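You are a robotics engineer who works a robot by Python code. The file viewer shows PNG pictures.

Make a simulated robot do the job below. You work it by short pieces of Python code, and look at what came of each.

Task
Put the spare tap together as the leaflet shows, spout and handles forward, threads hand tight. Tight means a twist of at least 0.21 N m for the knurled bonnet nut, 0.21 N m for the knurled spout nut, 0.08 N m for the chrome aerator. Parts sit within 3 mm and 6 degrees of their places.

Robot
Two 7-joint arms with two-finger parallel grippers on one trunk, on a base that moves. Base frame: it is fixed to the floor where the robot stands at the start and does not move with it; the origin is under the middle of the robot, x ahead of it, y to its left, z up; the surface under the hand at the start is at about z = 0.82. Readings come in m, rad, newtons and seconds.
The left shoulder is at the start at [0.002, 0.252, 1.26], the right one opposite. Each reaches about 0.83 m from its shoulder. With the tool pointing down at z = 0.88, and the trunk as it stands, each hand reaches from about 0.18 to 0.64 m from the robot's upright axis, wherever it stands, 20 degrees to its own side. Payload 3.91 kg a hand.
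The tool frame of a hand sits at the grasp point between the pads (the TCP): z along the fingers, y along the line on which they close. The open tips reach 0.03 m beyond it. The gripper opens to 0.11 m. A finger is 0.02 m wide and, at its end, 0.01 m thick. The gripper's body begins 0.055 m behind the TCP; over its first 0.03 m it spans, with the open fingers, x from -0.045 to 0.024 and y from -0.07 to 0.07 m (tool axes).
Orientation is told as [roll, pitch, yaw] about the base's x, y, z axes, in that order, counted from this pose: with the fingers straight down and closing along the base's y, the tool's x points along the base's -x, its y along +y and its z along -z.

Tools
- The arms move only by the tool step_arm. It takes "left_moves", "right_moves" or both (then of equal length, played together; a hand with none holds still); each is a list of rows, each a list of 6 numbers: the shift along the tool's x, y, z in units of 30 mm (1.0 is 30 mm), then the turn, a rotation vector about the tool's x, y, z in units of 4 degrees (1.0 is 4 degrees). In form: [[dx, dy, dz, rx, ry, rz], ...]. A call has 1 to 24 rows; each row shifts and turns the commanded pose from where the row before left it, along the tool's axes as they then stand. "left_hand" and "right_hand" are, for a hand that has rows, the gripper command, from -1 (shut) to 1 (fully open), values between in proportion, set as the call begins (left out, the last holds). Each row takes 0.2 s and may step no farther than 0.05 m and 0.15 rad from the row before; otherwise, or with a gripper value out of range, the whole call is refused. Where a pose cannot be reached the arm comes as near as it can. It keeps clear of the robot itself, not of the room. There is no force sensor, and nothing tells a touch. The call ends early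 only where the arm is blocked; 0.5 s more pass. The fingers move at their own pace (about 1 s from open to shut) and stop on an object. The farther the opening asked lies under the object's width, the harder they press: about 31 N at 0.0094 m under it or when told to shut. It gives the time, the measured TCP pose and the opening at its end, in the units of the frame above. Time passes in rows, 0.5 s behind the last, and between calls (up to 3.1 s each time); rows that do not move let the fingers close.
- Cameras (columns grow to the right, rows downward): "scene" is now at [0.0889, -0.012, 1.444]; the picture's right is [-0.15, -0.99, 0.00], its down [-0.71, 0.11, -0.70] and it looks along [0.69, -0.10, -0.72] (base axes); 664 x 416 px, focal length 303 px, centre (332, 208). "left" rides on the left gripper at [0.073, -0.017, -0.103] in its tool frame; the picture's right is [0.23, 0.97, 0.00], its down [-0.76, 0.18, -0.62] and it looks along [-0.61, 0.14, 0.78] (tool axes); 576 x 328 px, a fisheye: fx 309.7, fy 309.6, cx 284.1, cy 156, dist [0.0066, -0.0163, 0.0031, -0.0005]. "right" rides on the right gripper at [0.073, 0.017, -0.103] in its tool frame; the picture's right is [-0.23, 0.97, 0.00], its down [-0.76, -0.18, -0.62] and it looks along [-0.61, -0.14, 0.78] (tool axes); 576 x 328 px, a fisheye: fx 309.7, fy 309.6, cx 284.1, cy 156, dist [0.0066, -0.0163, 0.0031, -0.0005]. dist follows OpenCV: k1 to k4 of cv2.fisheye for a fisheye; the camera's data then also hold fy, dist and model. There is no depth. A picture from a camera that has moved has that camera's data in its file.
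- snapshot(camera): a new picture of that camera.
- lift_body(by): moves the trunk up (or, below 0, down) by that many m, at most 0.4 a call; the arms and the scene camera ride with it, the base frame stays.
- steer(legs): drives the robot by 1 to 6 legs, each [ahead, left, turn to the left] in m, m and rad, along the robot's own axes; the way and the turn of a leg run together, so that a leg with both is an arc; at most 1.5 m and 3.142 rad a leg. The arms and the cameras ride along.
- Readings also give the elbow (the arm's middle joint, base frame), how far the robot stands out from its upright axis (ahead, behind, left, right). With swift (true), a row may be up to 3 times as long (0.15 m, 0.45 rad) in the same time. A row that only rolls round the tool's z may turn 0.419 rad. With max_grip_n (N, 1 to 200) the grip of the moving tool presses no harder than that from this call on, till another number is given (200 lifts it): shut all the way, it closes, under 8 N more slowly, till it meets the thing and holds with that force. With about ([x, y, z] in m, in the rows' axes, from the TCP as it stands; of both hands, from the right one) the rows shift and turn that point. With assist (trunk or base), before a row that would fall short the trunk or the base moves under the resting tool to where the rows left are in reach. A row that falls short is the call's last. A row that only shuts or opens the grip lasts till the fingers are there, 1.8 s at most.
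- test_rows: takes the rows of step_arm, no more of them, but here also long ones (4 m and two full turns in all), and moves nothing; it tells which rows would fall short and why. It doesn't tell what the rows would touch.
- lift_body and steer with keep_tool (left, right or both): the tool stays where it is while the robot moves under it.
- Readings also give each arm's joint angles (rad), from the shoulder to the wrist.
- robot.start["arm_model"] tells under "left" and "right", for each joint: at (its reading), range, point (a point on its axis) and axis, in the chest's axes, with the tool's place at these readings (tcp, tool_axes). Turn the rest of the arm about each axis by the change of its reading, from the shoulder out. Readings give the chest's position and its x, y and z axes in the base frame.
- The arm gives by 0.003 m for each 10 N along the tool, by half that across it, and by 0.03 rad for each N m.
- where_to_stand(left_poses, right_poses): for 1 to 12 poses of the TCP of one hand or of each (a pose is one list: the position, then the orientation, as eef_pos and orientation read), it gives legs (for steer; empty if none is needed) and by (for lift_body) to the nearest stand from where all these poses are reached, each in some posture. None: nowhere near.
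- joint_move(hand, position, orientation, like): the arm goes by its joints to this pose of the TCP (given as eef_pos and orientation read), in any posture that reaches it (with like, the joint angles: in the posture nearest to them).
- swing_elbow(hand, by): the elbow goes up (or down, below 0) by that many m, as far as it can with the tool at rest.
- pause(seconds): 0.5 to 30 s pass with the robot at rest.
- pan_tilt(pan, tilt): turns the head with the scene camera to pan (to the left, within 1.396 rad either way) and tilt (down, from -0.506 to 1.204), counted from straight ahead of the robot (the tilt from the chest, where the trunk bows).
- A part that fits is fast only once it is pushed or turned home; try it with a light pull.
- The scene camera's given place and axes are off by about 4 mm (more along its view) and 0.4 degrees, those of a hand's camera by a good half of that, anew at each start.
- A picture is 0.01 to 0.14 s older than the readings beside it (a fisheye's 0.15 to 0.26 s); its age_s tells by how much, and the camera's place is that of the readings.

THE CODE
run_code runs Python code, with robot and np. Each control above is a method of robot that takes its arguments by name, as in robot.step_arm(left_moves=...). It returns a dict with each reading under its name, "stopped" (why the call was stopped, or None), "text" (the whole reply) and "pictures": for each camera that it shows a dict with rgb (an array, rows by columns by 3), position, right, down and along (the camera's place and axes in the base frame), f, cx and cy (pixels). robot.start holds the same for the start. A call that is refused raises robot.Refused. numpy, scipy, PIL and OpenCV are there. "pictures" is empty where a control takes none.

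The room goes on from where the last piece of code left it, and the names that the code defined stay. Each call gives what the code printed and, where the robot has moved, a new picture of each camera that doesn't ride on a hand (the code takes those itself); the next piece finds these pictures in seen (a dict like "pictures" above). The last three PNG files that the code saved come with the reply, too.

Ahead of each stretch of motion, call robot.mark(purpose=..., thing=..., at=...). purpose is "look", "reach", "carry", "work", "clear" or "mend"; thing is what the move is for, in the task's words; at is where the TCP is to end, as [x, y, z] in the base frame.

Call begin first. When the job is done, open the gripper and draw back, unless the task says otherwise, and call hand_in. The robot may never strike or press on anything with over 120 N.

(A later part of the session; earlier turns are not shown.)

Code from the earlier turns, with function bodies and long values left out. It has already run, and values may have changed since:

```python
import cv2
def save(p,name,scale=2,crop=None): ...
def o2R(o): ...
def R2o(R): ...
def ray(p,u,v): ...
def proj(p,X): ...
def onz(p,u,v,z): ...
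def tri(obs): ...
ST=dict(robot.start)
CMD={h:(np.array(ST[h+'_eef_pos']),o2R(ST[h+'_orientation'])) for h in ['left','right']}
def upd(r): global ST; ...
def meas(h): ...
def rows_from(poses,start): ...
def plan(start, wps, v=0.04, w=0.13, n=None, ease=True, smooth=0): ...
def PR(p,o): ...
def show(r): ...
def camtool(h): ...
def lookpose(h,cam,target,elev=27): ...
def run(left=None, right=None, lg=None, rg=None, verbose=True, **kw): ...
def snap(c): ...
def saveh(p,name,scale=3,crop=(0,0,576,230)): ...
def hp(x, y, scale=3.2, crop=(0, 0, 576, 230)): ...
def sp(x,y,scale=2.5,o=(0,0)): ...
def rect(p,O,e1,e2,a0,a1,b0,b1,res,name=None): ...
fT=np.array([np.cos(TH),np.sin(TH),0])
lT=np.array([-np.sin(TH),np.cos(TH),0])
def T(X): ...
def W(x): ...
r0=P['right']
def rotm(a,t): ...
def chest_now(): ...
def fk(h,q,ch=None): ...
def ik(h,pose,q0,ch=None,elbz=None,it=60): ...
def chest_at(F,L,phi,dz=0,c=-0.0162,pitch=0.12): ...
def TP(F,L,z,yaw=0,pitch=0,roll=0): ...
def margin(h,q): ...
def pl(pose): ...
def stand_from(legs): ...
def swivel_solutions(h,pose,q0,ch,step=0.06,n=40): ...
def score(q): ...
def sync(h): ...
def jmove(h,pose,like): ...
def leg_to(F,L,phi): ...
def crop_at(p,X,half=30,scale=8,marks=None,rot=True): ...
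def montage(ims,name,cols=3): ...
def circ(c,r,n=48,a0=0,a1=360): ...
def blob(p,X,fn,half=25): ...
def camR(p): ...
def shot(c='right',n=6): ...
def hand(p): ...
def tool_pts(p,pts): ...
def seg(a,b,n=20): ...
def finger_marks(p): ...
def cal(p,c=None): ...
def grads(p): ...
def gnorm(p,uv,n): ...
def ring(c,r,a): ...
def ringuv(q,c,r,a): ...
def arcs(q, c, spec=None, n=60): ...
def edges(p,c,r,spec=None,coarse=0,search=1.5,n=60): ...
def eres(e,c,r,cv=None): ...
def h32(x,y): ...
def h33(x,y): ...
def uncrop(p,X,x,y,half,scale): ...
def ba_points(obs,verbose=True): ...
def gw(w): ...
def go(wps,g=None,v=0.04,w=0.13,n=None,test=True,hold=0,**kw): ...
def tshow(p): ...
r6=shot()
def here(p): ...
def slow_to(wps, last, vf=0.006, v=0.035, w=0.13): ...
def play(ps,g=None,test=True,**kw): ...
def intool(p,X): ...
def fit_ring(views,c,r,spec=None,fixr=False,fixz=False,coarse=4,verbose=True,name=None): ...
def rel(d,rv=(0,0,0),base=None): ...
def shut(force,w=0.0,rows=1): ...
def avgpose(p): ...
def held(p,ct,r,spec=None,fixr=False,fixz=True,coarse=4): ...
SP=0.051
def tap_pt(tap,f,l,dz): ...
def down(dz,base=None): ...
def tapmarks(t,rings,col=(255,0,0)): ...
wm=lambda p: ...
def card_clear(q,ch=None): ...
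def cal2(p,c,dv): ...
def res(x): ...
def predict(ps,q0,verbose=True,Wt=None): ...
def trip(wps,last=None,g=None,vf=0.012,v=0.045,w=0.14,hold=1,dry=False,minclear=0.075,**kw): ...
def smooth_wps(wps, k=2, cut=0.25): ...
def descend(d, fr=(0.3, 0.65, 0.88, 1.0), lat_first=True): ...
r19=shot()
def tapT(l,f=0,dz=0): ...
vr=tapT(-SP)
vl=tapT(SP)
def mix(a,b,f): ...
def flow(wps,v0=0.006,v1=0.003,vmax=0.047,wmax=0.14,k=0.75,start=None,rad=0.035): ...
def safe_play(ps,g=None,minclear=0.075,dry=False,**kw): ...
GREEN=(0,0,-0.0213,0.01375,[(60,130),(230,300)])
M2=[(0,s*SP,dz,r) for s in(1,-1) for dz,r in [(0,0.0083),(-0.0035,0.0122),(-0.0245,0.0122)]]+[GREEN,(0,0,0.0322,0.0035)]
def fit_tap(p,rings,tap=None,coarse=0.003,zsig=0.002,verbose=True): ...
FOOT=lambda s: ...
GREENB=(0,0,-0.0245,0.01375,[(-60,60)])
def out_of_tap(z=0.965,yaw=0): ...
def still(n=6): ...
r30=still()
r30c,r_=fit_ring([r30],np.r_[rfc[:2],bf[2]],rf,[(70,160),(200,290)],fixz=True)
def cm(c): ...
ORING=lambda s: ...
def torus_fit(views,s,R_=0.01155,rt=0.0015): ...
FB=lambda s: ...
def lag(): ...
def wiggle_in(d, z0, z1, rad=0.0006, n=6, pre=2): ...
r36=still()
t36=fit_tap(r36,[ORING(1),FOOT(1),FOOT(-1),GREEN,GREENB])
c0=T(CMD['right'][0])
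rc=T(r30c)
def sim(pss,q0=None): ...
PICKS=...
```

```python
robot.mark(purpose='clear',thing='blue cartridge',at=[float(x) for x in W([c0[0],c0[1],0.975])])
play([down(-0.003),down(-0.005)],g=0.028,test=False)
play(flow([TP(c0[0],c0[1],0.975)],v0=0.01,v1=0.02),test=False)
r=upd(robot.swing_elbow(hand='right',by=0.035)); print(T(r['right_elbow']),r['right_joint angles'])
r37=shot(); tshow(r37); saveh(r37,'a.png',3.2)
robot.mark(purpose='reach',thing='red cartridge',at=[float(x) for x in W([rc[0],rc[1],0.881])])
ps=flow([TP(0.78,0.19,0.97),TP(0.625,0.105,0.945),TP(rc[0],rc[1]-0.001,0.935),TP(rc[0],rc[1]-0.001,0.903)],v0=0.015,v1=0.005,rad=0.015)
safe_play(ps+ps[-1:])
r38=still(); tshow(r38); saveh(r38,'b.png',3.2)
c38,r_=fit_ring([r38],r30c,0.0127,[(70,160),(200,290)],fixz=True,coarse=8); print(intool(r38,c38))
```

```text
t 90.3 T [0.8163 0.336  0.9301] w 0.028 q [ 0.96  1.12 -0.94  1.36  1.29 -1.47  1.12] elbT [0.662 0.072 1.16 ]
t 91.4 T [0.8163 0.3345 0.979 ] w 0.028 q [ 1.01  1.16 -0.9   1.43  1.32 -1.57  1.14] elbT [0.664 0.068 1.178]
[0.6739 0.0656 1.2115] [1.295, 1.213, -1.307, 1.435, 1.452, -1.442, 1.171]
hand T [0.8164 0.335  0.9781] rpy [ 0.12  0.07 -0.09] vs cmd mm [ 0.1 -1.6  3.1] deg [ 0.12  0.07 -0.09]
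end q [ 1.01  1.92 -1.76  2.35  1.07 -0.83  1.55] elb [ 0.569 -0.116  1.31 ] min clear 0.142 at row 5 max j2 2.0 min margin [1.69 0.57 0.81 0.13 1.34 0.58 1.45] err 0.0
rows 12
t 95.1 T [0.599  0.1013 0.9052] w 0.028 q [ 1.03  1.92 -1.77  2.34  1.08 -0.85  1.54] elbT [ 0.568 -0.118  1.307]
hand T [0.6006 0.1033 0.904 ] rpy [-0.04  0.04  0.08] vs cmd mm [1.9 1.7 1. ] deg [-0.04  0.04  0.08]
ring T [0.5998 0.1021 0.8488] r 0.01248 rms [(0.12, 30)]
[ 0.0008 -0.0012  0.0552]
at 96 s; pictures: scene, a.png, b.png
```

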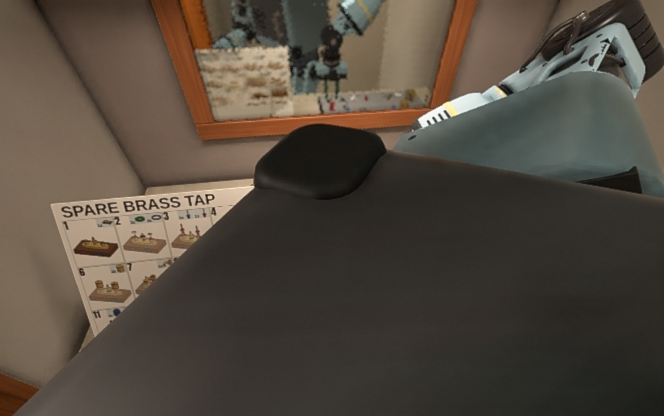

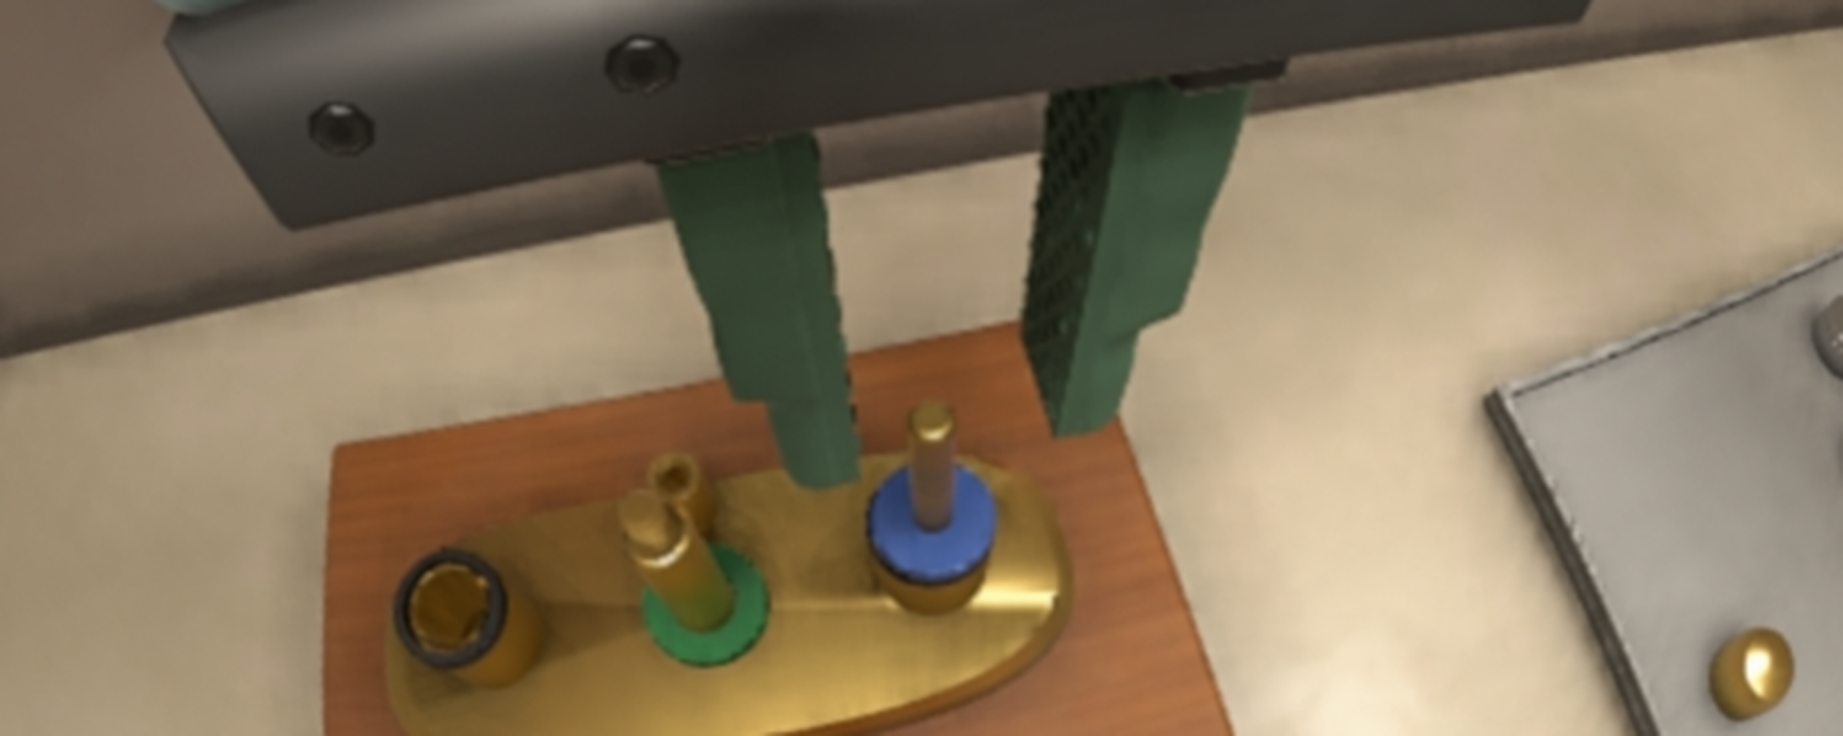

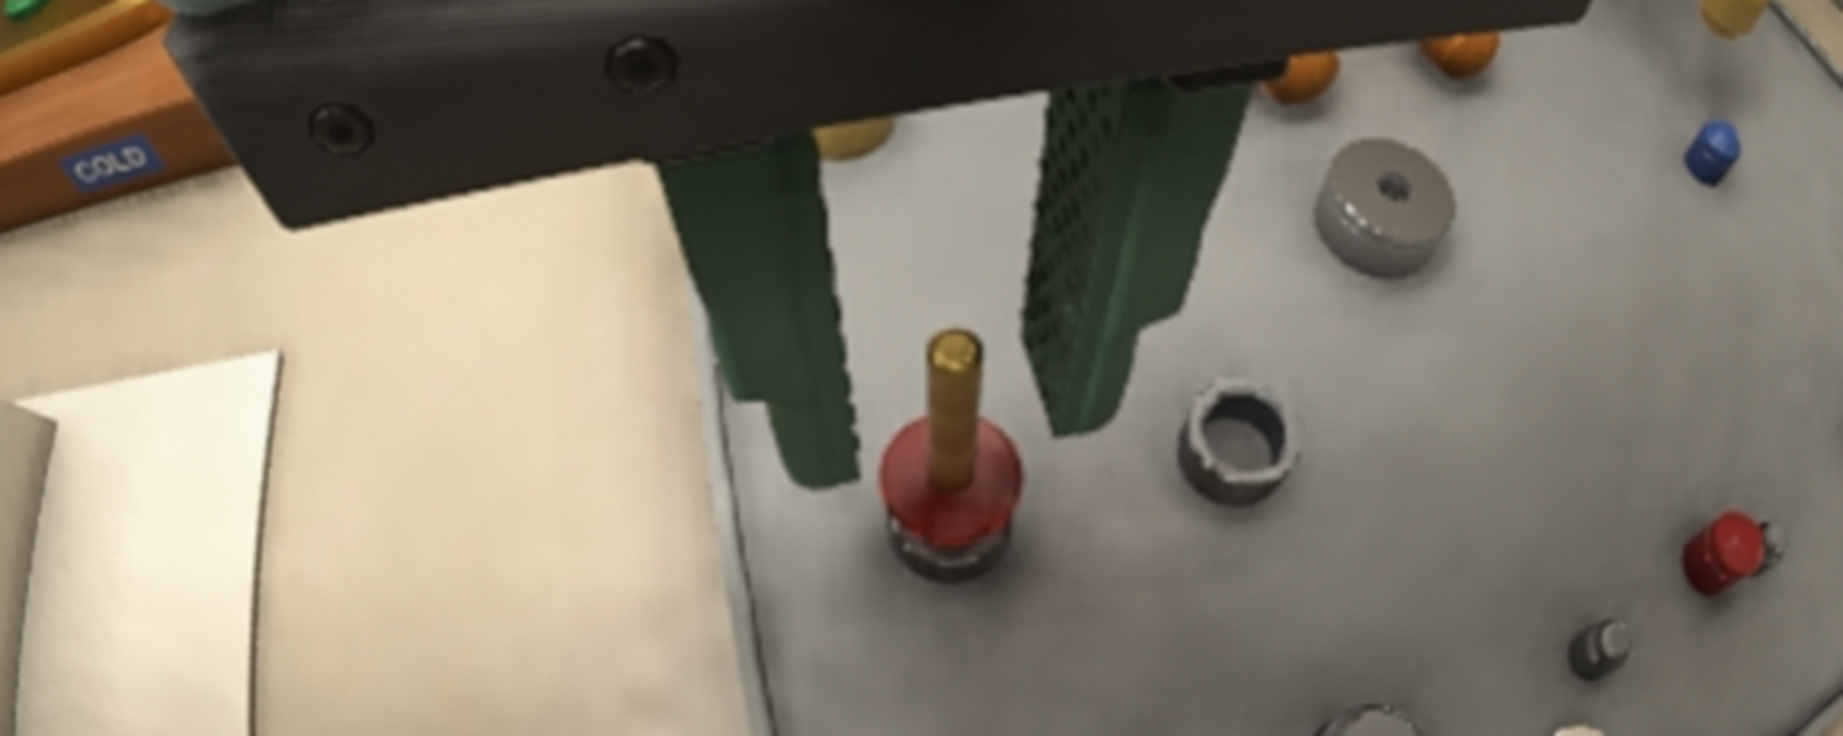

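```python
play(descend([0.001,-0.0012,0.023],fr=(0.4,0.8,1.0)),test=False,g=0.018)
shut(25)
robot.mark(purpose='carry',thing='red cartridge',at=[float(x) for x in W([vl[0],vl[1],0.929])])
c0=T(CMD['right'][0])
ps=flow([TP(c0[0],c0[1],0.925),TP(0.66,0.11,0.97),TP(0.785,0.19,1.0),TP(vl[0]-0.005,0.34,1.008),TP(vl[0],vl[1],1.003),TP(vl[0],vl[1],0.951)],v0=0.004,v1=0.005,rad=0.018)
print(np.round([T(p[0]) for p in ps],3)); safe_play(ps+ps[-1:])
r39=still(); tshow(r39); saveh(r39,'a.png',3.2); print(lag(),card_clear(ST['right_joint angles']))
FLANGE=lambda s:(0,s*SP,0.002,0.0125,[(70,150),(210,290)])
REF_L=[(0,SP,-0.001,0.0134,[(-75,75)]),FOOT(1),FOOT(-1),GREEN,GREENB,FLANGE(-1)]
t39=fit_tap(r39,REF_L); hb,rr=held(r39,[0,0,0.055],0.008,[(-65,65)],fixr=True,coarse=2)
print('gap',intool(r39,tap_pt(t39,0,SP,0))-hb)
X=tool_pts(r39,hb)
montage([crop_at(cal(r39),X,28,11,m) for m in (None,tapmarks(t39,M2)+[(circ(X,0.008),(0,255,255))])]+[crop_at(cal(r39),tap_pt(t39,0,-SP,0.005),28,11,tapmarks(t39,[FLANGE(-1),FOOT(-1),(0,-SP,0.0435,0.004)]))],'b.png')
```

```text
t 96.9 T [0.5982 0.0997 0.8839] w 0.0182 q [ 1.02  1.87 -1.82  2.3   1.01 -0.8   1.59] elbT [ 0.578 -0.111  1.301]
t 97.8 T [0.5985 0.1011 0.8833] w 0.0069 q [ 1.02  1.87 -1.82  2.3   1.01 -0.79  1.59] elbT [ 0.578 -0.111  1.301]
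[[0.598 0.1   0.884]
 [0.598 0.1   0.895]
 [0.603 0.101 0.92 ]
 [0.635 0.106 0.952]
 [0.674 0.12  0.972]
 [0.712 0.144 0.983]
 [0.75  0.168 0.992]
 [0.782 0.2   0.999]
 [0.795 0.244 1.003]
 [0.803 0.29  1.005]
 [0.81  0.335 1.007]
 [0.814 0.381 1.006]
 [0.816 0.427 0.998]
 [0.817 0.439 0.97 ]
 [0.817 0.439 0.957]
 [0.817 0.439 0.951]]
end q [ 1.3   0.88 -1.27  1.1   1.35 -1.46  1.16] elb [0.667 0.173 1.181] min clear 0.105 at row 15 max j2 2.0 min margin [1.61 0.56 0.74 0.15 1.31 0.46 1.41] err 0.0
rows 17
t 101.4 T [0.8159 0.4373 0.9541] w 0.0068 q [ 1.31  0.89 -1.26  1.12  1.35 -1.47  1.16] elbT [0.667 0.172 1.18 ]
hand T [0.8158 0.4379 0.953 ] rpy [0.12 0.04 0.1 ] vs cmd mm [-0.7 -1.5  2. ] deg [0.12 0.04 0.1 ]
0.0031981870665517276 (np.float64(0.106), np.float64(0.28), np.float64(0.137))
tap T [0.8168 0.3879 0.8962] yaw 0.69 rms [(0.53, 25), (0.46, 18), (0.47, 15), (0.57, 24), (0.18, 21), (0.39, 27)]
held [0.0008 0.001  0.055 ] r 0.008
gap [-0.0012 -0.0002  0.0018]
at 102 s; pictures: scene, a.png, b.png
```

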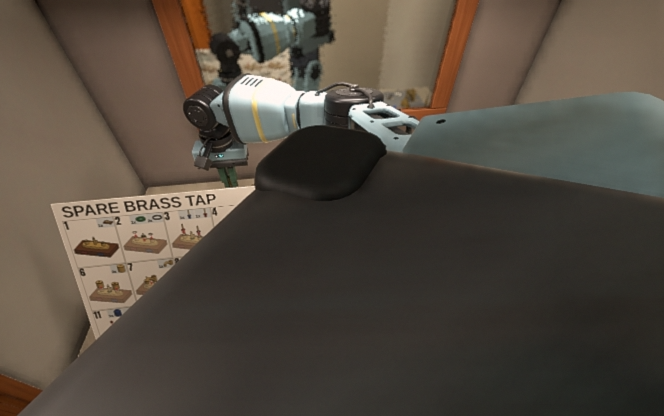

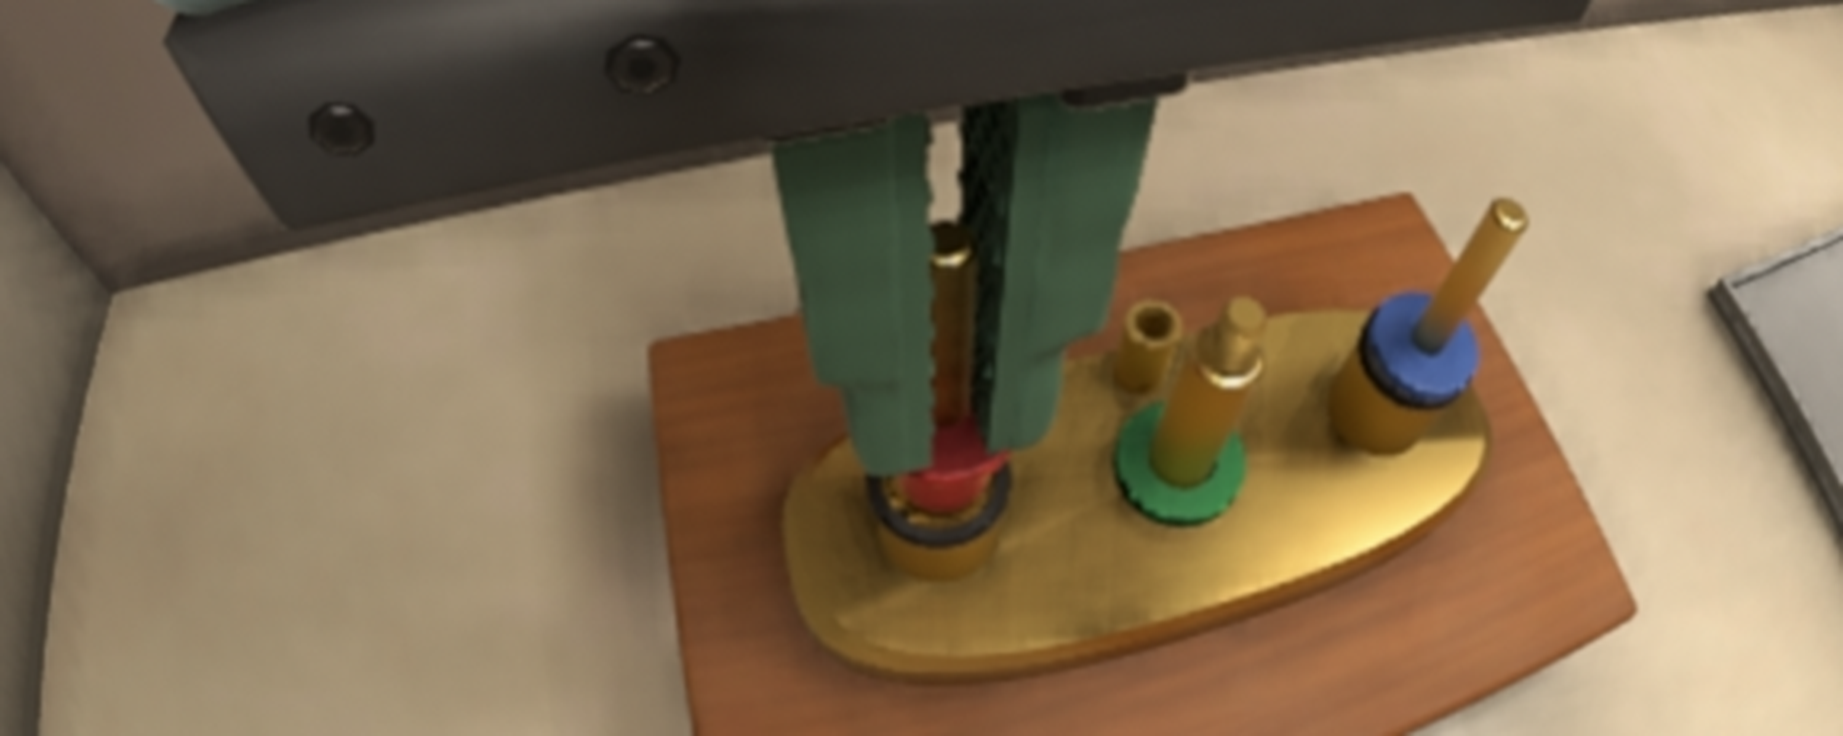

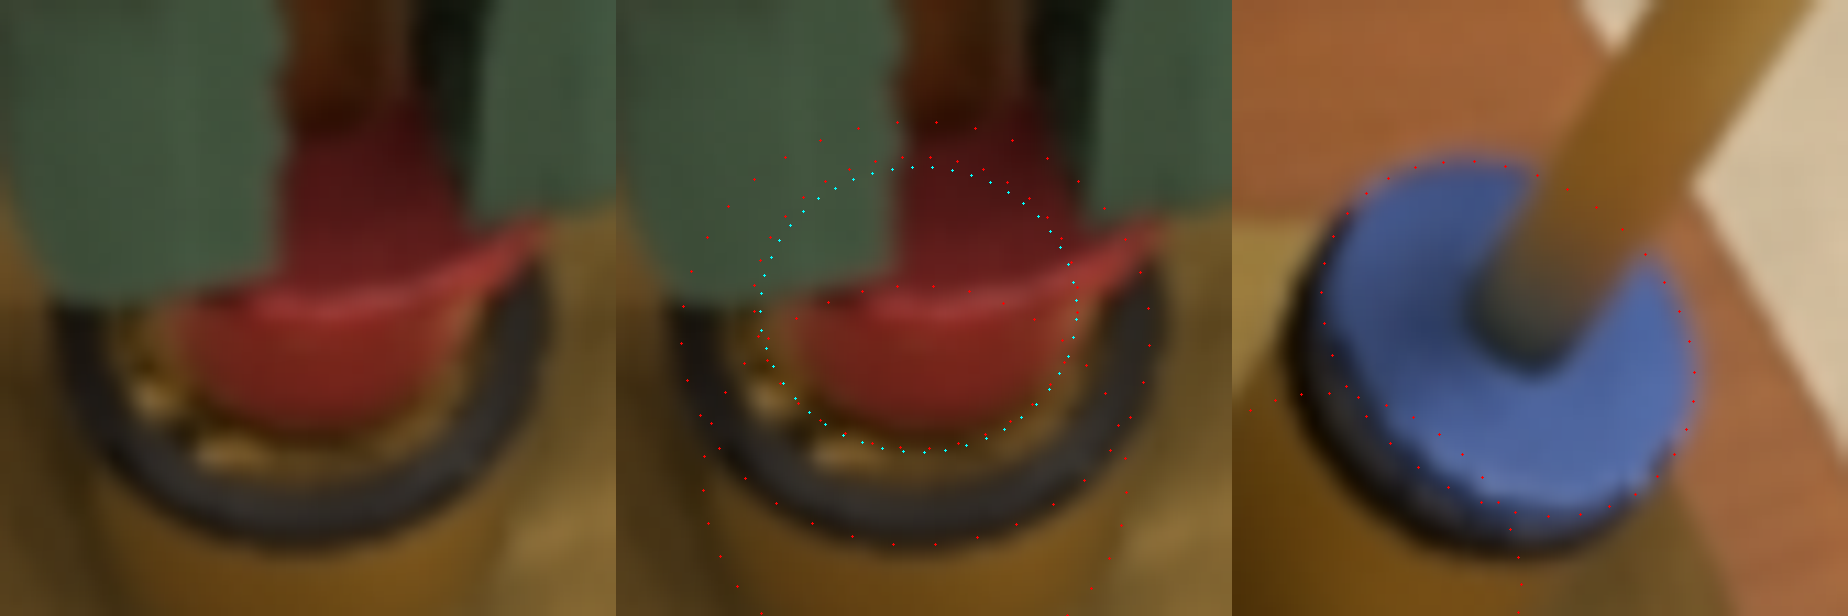

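```python
hb=np.array([-0.0005,0.0003,0.055]); d=intool(r39,tap_pt(t39,0,SP,0))-hb; print(d)
play(wiggle_in(d[:2],0.0025,0.0075,rad=0.0004,n=5,pre=1),test=False); print('lag',lag())
if lag()<0.0052:
    play([down(z) for z in (0.005,0.011,0.015,0.018,0.0205)],test=False); print('lag',lag())
r40=still(); tshow(r40); t40=fit_tap(r40,REF_L[1:]); print('rim in tool',intool(r40,tap_pt(t40,0,SP,0)))
saveh(r40,'a.png',3.2)
```

```text
[0.0001 0.0005 0.0018]
t 103.4 T [0.8172 0.4382 0.9453] w 0.0068 q [ 1.31  0.87 -1.3   1.09  1.36 -1.44  1.15] elbT [0.668 0.173 1.18 ]
lag 0.001566285649604926
t 104.6 T [0.8173 0.4398 0.9305] w 0.0068 q [ 1.29  0.85 -1.3   1.05  1.36 -1.42  1.14] elbT [0.666 0.179 1.176]
lag 0.007739739283672886
hand T [0.8166 0.4401 0.9297] rpy [-0.15  0.05 -0.  ] vs cmd mm [0.1 0.1 6.7] deg [-0.15  0.05 -0.  ]
tap T [0.8162 0.3889 0.8966] yaw 0.77 rms [(0.49, 20), (0.69, 16), (0.54, 20), (0.14, 21), (0.39, 25)]
rim in tool [ 0.001  -0.0001  0.0331]
at 105 s; pictures: scene, a.png
```

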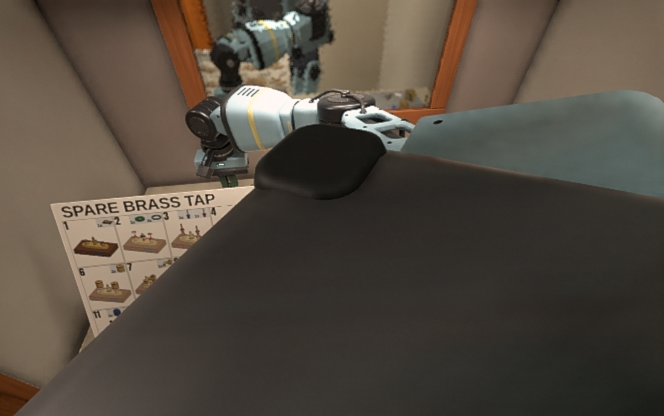

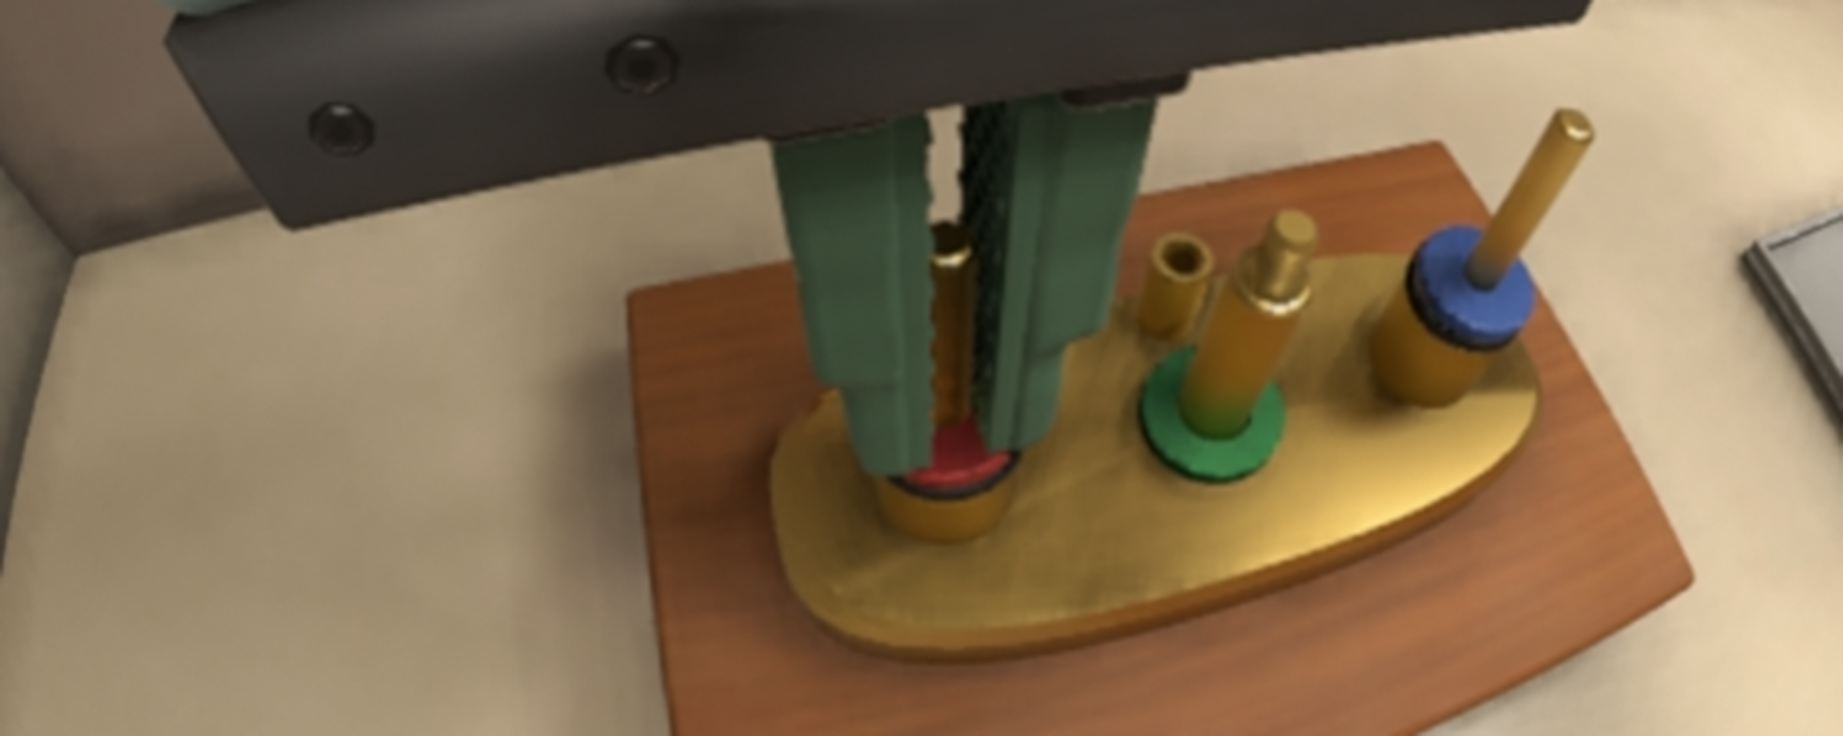

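```python
def topview(p,F0,F1,L0,L1,z,res=0.0002,grid=0.01):
    im=rect(cal(p) if 'pos0' in p else p,np.array([0,0,z]),-lT,fT,-L1,-L0,F0,F1,res).copy()
    for F_ in np.arange(np.ceil(F0/grid)*grid,F1,grid):
        y=int((F1-F_)/res); cv2.line(im,(0,y),(12,y),(255,0,0),1); cv2.putText(im,'%.2f'%F_,(14,y+4),0,0.4,(255,0,0),1)
    for L_ in np.arange(np.ceil(L0/grid)*grid,L1,grid):
        x=int((L1-L_)/res); cv2.line(im,(x,0),(x,12),(255,0,0),1); cv2.putText(im,'%.2f'%L_,(x-18,24),0,0.35,(255,0,0),1)
    return im
montage([topview(r19,0.47,0.56,-0.07,0.05,0.8255),topview(r6,0.47,0.56,-0.28,-0.16,0.8255),topview(r30,0.47,0.56,-0.28,-0.16,0.8255),topview(r0,0.47,0.56,-0.28,-0.16,0.8255)],'a.png',2)
print(T(onz(cal(r6),*h32(1396,64),0.8268)))
```

```text
[ 0.5084 -0.2124  0.8268]
at 105 s; pictures: a.png
```

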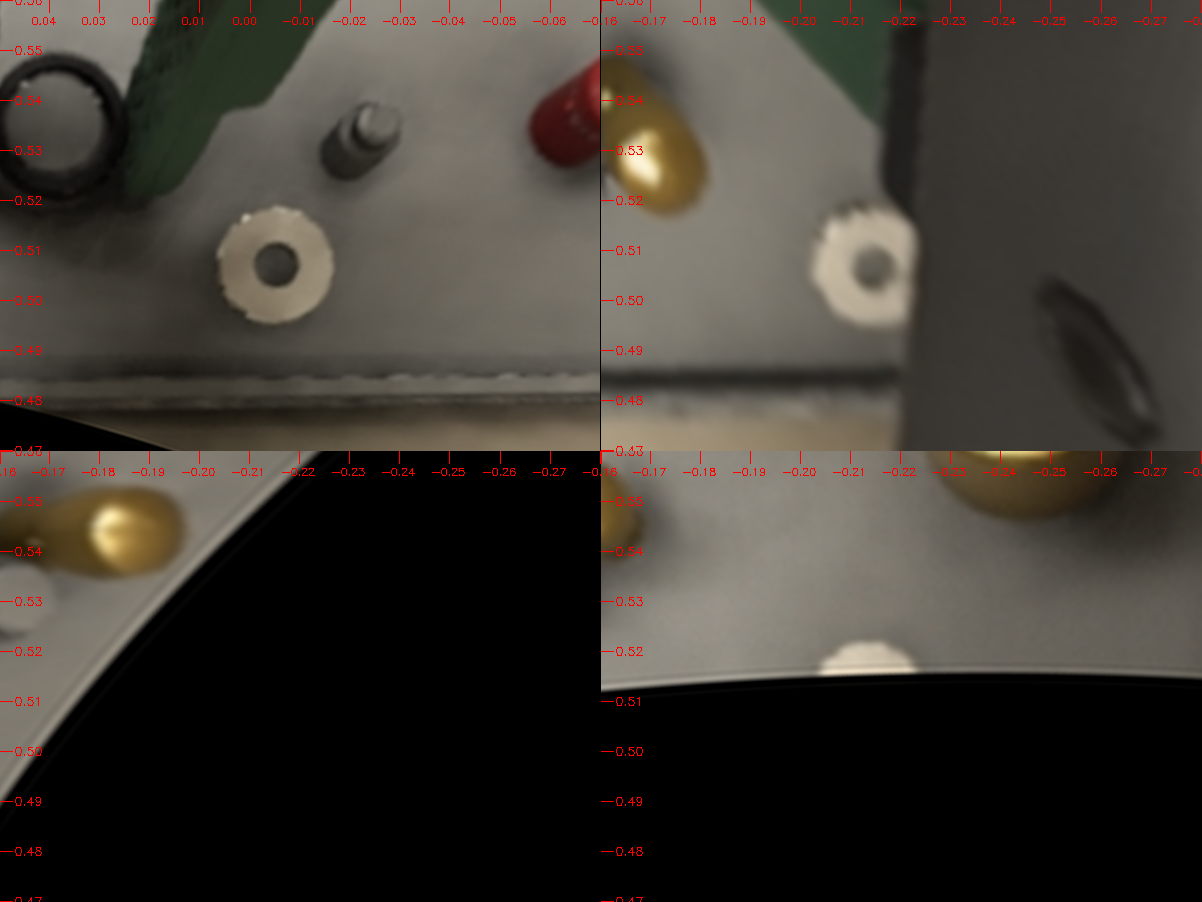

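```python
c0=T(CMD['right'][0])
robot.mark(purpose='clear',thing='red cartridge',at=[float(x) for x in W([c0[0],c0[1],0.975])])
play([down(-0.003),down(-0.005)],g=0.034,test=False)
robot.mark(purpose='reach',thing='white washer',at=[float(x) for x in W([0.507,-0.005,0.856])])
ps=flow([TP(c0[0],c0[1],0.985),TP(0.812,0.33,0.985),TP(0.78,0.18,0.97),TP(0.60,0.02,0.915),TP(0.507,-0.005,0.895),TP(0.507,-0.005,0.872)],v0=0.01,v1=0.005,rad=0.015)
print(np.round([T(p[0]) for p in ps],3)); safe_play(ps+ps[-1:])
r41=still(); tshow(r41); saveh(r41,'a.png',3.2); print(lag())
w1=W([0.507,-0.005,0.8268])
c41,r_=fit_ring([r41],w1,0.0115,[(60,300)],fixz=True,coarse=8); print(intool(r41,c41))
c41b,r_=fit_ring([r41],c41,0.0046,None,fixz=True,coarse=2); print(intool(r41,c41b))
```

```text
t 106.0 T [0.8171 0.4399 0.9314] w 0.0339 q [ 1.29  0.86 -1.29  1.06  1.36 -1.42  1.14] elbT [0.665 0.178 1.173]
[[ 0.816  0.44   0.939]
 [ 0.816  0.438  0.964]
 [ 0.815  0.405  0.984]
 [ 0.813  0.36   0.985]
 [ 0.808  0.315  0.983]
 [ 0.799  0.271  0.979]
 [ 0.79   0.227  0.975]
 [ 0.777  0.185  0.969]
 [ 0.748  0.152  0.96 ]
 [ 0.716  0.123  0.95 ]
 [ 0.683  0.094  0.94 ]
 [ 0.65   0.064  0.93 ]
 [ 0.617  0.036  0.92 ]
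 [ 0.578  0.015  0.91 ]
 [ 0.536  0.003  0.901]
 [ 0.51  -0.004  0.889]
 [ 0.507 -0.005  0.877]
 [ 0.507 -0.005  0.872]]
end q [ 1.16  2.15 -2.33  2.4   0.6  -0.62  1.6 ] elb [ 0.495 -0.164  1.327] min clear 0.099 at row 0 max j2 2.19 min margin [1.63 0.37 0.23 0.08 1.32 0.5  1.4 ] err 0.0
rows 19
t 110.0 T [ 0.5058 -0.0051  0.8755] w 0.0339 q [ 1.17  2.17 -2.33  2.42  0.62 -0.63  1.58] elbT [ 0.489 -0.162  1.328]
hand T [ 0.5057 -0.0038  0.8727] rpy [-0.24  0.08  0.01] vs cmd mm [-1.3  1.2  0.7] deg [-0.24  0.08  0.01]
0.0033546534083351842
ring T [ 0.5063 -0.0036  0.8268] r 0.01116 rms [(0.26, 41)]
[-0.0007  0.0004  0.0459]
ring T [ 0.5063 -0.0036  0.8268] r 0.00448 rms [(0.11, 60)]
[-0.0006  0.0004  0.0459]
at 111 s; pictures: scene, a.png
```

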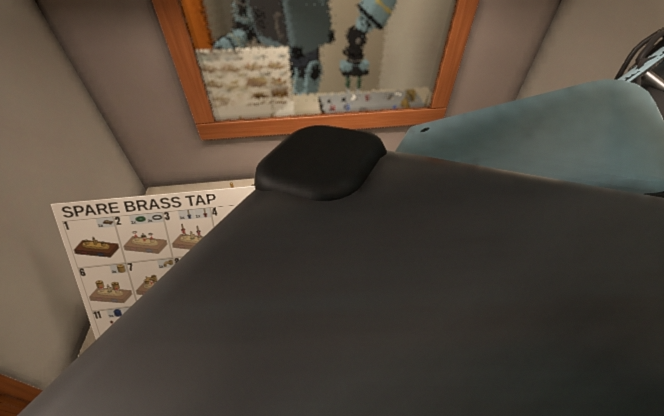

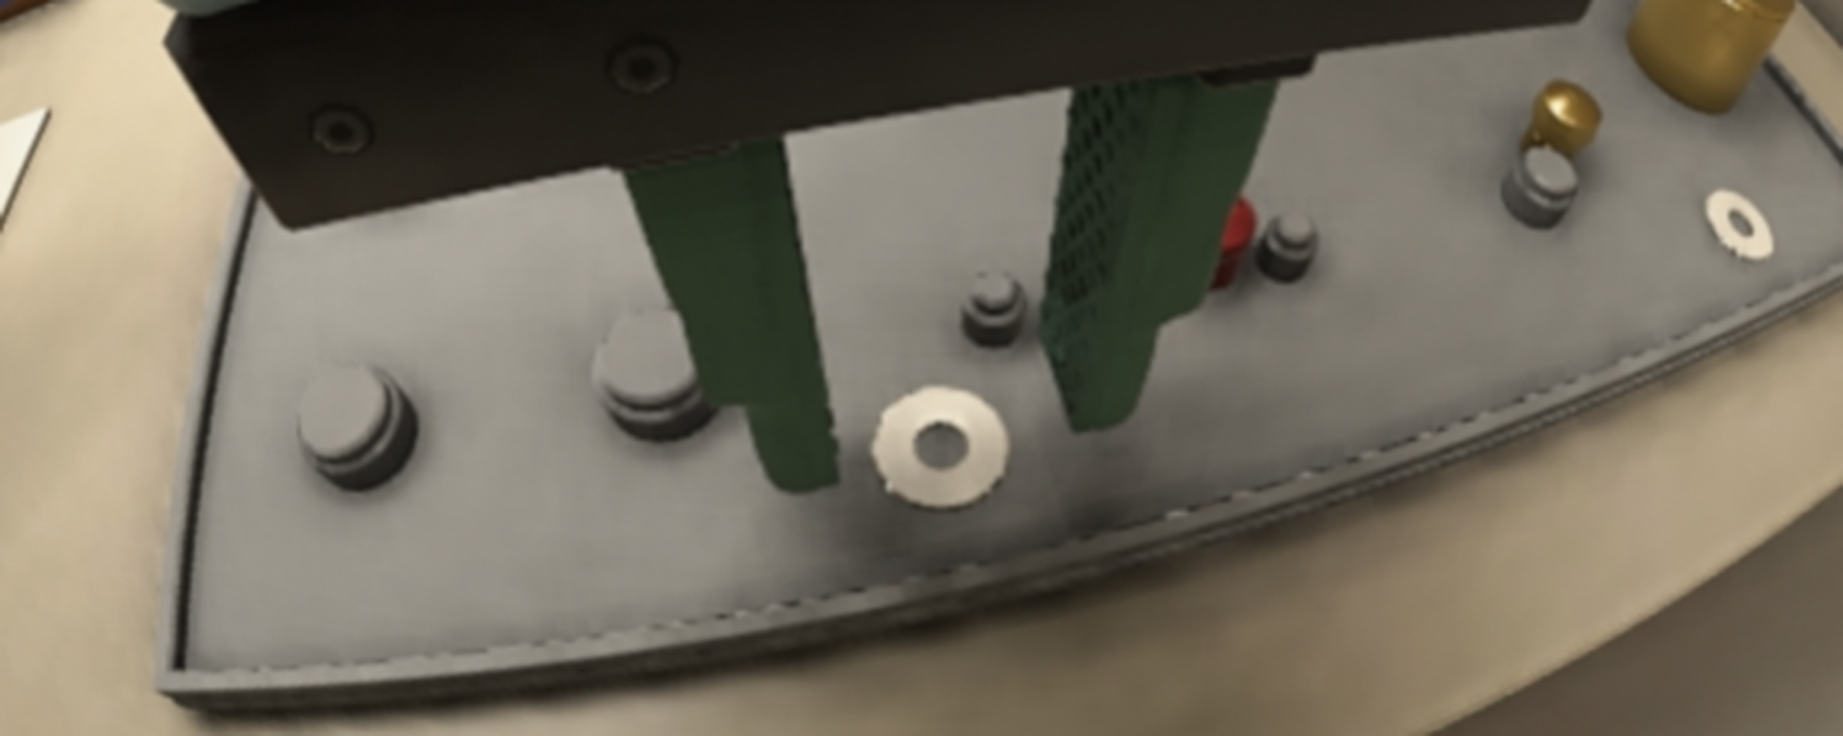

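```python
play(descend([-0.0008,0.0004,0.0198],fr=(0.4,0.75,0.93,1.0)),test=False); print(lag())
shut(12); print(lag())
r42=still(); tshow(r42)
montage([crop_at(cal(r42),tool_pts(r42,[0,0,0.029]),45,9)],'a.png')
hw,_=held(r42,[0,0,0.0285],0.0045,None,coarse=4)
```

```text
t 111.6 T [ 0.5076 -0.0048  0.8585] w 0.0335 q [ 1.22  2.13 -2.4   2.37  0.58 -0.62  1.62] elbT [ 0.503 -0.165  1.311]
0.006103688267490415
t 112.8 T [ 0.5065 -0.0052  0.8583] w 0.0207 q [ 1.22  2.13 -2.4   2.37  0.57 -0.62  1.62] elbT [ 0.499 -0.164  1.312]
0.006079231103234606
hand T [ 0.5062 -0.0041  0.8571] rpy [-0.05 -0.05  0.07] vs cmd mm [-1.6  0.5  4.9] deg [-0.05 -0.05  0.07]
held [0.0013 0.0002 0.0285] r 0.00437
at 113 s; pictures: scene, a.png
```

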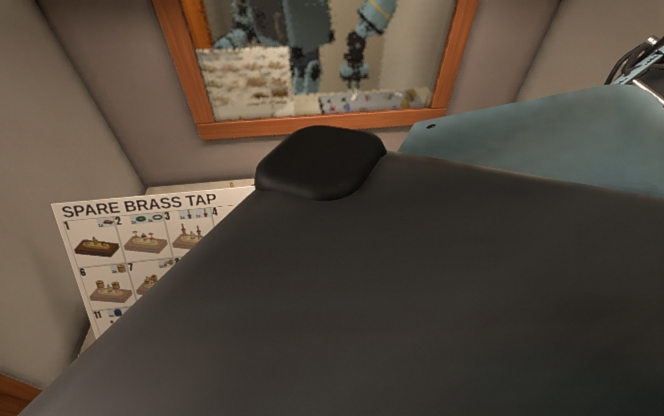

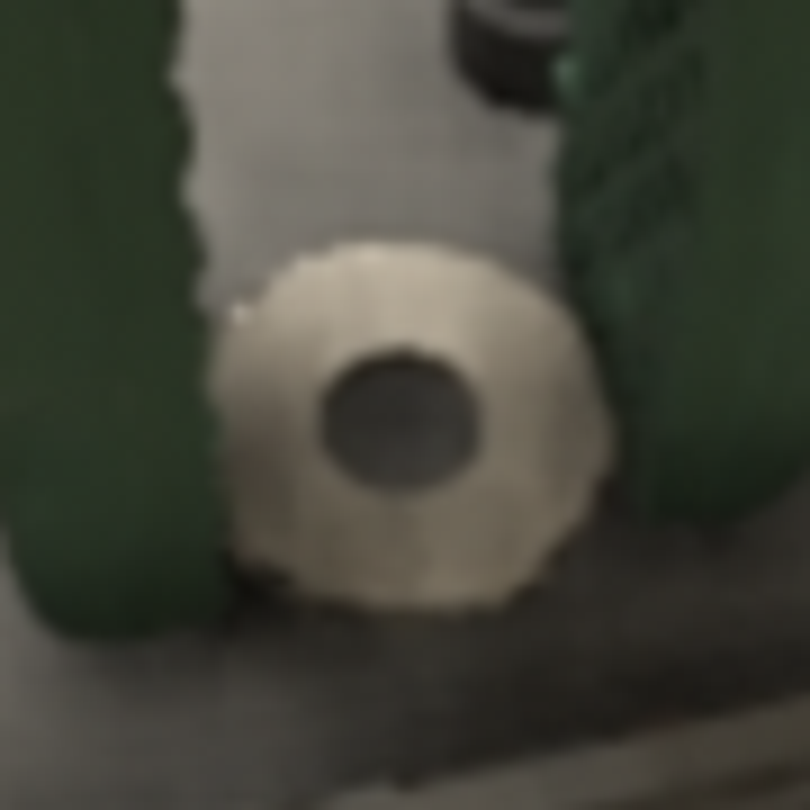

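```python
robot.mark(purpose='carry',thing='white washer',at=[float(x) for x in W([vr[0],vr[1],0.928])])
c0=T(CMD['right'][0])
ps=flow([TP(c0[0],c0[1],0.893),TP(0.60,0.02,0.93),TP(0.785,0.18,0.99),TP(vr[0]+0.001,vr[1],0.995),TP(vr[0]+0.001,vr[1],0.9705)],v0=0.005,v1=0.004,rad=0.012)
print(np.round([T(p[0]) for p in ps],3)); safe_play(ps+ps[-1:])
r43=still(); tshow(r43); saveh(r43,'a.png',3.2); print(lag())
REF2=[FOOT(1),FOOT(-1),GREEN,GREENB,FLANGE(1)]
t43=fit_tap(r43,REF2)
hw,_=held(r43,[0.001,0,0.029],0.011,[(-60,60),(120,240)],coarse=4); hw2,_=held(r43,hw,0.0044,None,coarse=1)
STEM=lambda s:(0,s*SP,0.0425,0.004,None)
print('gap',intool(r43,tap_pt(t43,0,-SP,0.0435))-hw)
X=tool_pts(r43,hw)
montage([crop_at(cal(r43),X,32,10,m) for m in (None,tapmarks(t43,[STEM(-1),FLANGE(-1)])+[(circ(X,0.011),(0,255,255)),(circ(X,0.0044),(0,255,255))])]+[crop_at(cal(r43),tap_pt(t43,0,SP,0.02),40,8,tapmarks(t43,[FLANGE(1),FOOT(1),STEM(1)]))],'b.png')
```

```text
[[ 0.508 -0.005  0.858]
 [ 0.508 -0.004  0.872]
 [ 0.525 -0.     0.899]
 [ 0.567  0.011  0.917]
 [ 0.607  0.028  0.932]
 [ 0.642  0.057  0.944]
 [ 0.677  0.086  0.955]
 [ 0.711  0.116  0.966]
 [ 0.745  0.146  0.977]
 [ 0.778  0.177  0.988]
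 [ 0.794  0.221  0.991]
 [ 0.804  0.267  0.993]
 [ 0.813  0.312  0.994]
 [ 0.818  0.336  0.986]
 [ 0.819  0.337  0.975]
 [ 0.819  0.337  0.97 ]]
end q [ 1.15  1.18 -1.12  1.42  1.38 -1.48  1.16] elb [0.668 0.07  1.192] min clear 0.143 at row 15 max j2 2.2 min margin [1.74 0.37 0.17 0.08 1.29 0.49 1.38] err 0.0
rows 17
t 117.0 T [0.8173 0.3386 0.9728] w 0.0206 q [ 1.17  1.18 -1.14  1.41  1.39 -1.48  1.16] elbT [0.668 0.069 1.195]
hand T [0.8175 0.3391 0.9722] rpy [ 0.08 -0.07  0.07] vs cmd mm [-1.2  1.7  1.7] deg [ 0.08 -0.07  0.07]
0.0019415787822260056
tap T [0.8158 0.388  0.8946] yaw 0.42 rms [(0.45, 13), (0.59, 21), (0.41, 24), (0.26, 21), (0.48, 28)]
held [0.0015 0.0003 0.029 ] r 0.01155
held [0.0009 0.0002 0.029 ] r 0.00431
gap [-0.0002 -0.0025  0.0051]
at 118 s; pictures: scene, a.png, b.png
```

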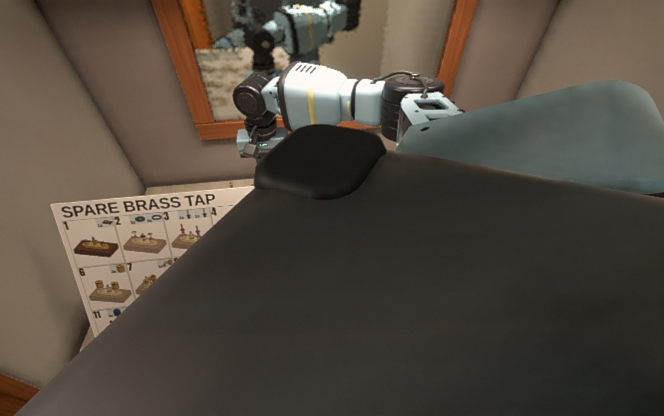

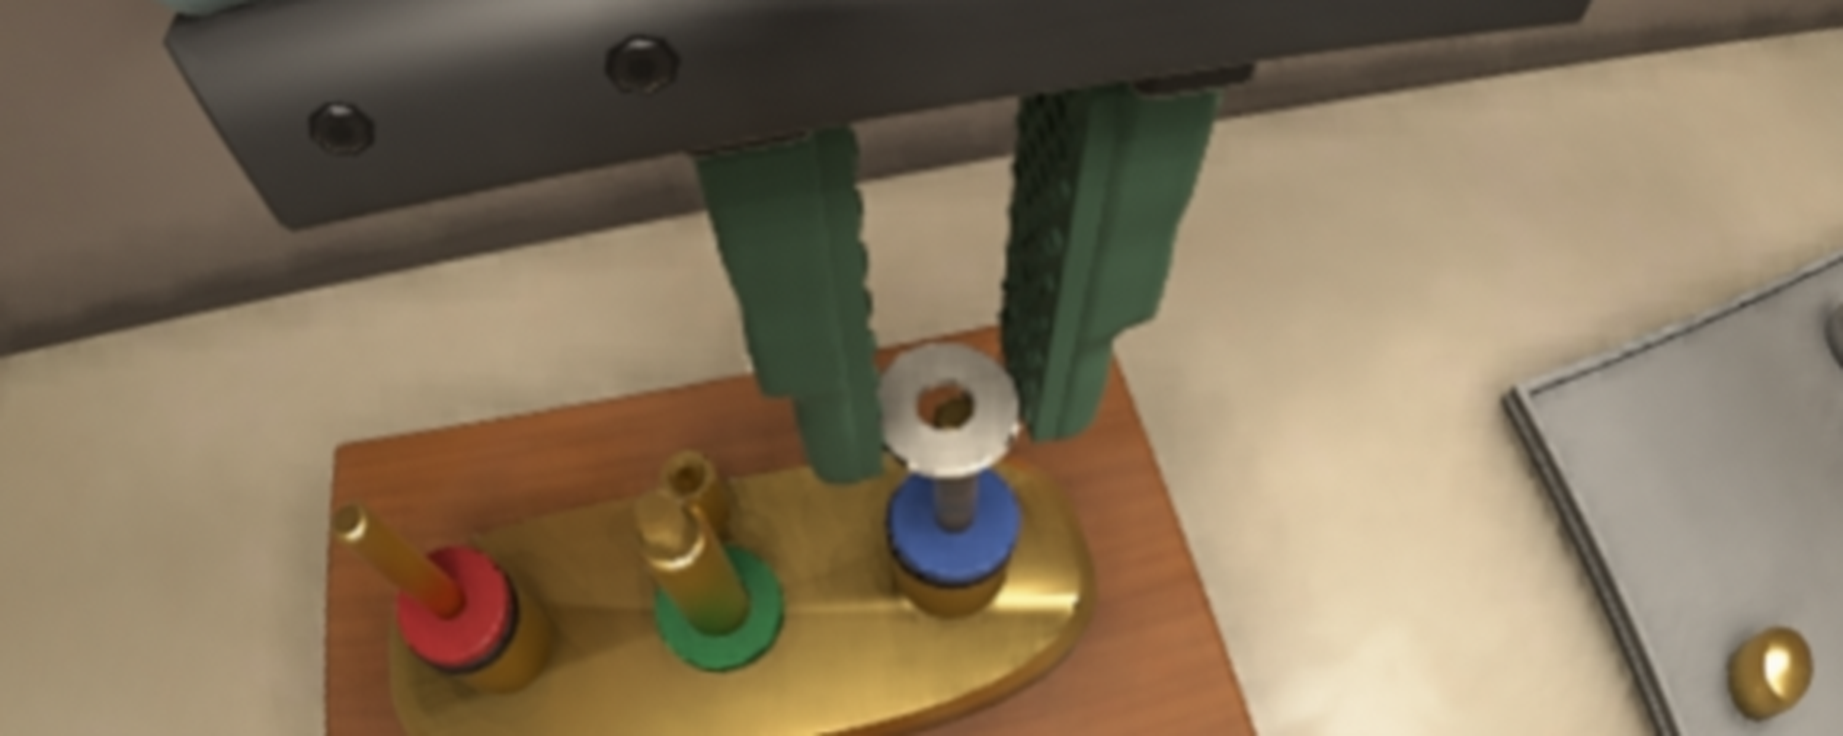

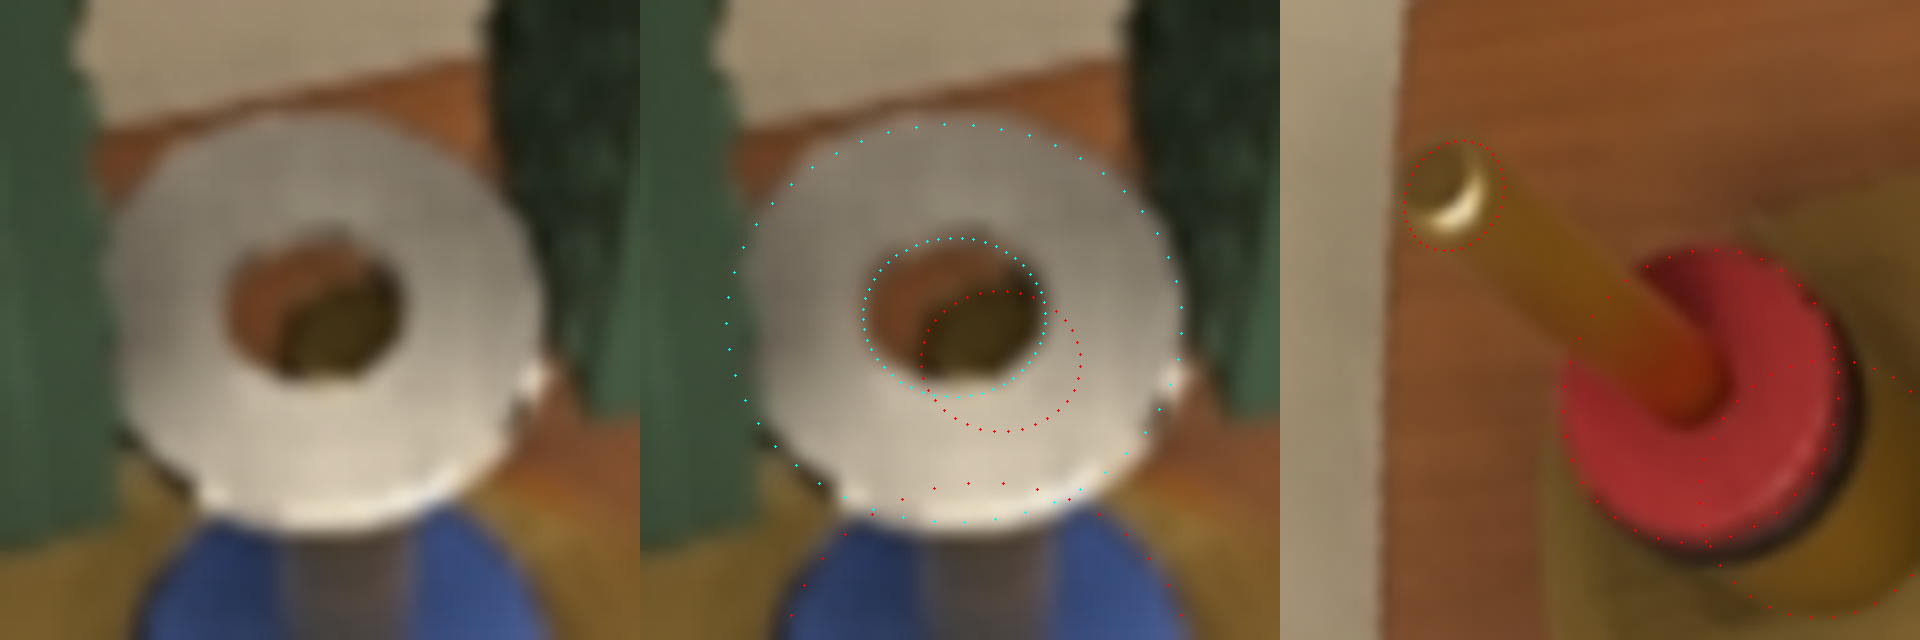

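```python
hw=np.array([0.0011,0.0002,0.0295])
play([rel([0,-0.0016,0.001]),rel([0,-0.002,0.0025]),rel([0,-0.002,0.003])],test=False)
r44=still(); tshow(r44); t44=fit_tap(r44,REF2+[FLANGE(-1)[:4]+([(-120,120)],)])
print('gap',intool(r44,tap_pt(t44,0,-SP,0.0435))-hw)
X=tool_pts(r44,hw)
montage([crop_at(cal(r44),X,32,10,m) for m in (None,tapmarks(t44,[STEM(-1),FLANGE(-1)])+[(circ(X,0.011),(0,255,255)),(circ(X,0.0044),(0,255,255))])],'b.png')
```

```text
t 118.3 T [0.8195 0.3366 0.9685] w 0.0206 q [ 1.16  1.18 -1.14  1.41  1.39 -1.48  1.15] elbT [0.668 0.075 1.192]
hand T [0.8198 0.3366 0.9692] rpy [ 0.09 -0.09  0.09] vs cmd mm [1.1 1.1 1.7] deg [ 0.09 -0.09  0.09]
tap T [0.8176 0.3877 0.8957] yaw 0.5 rms [(0.67, 19), (0.5, 20), (0.47, 23), (0.33, 21), (0.55, 28), (0.48, 31)]
gap [ 0.0007 -0.0001  0.0005]
at 119 s; pictures: scene, b.png
```

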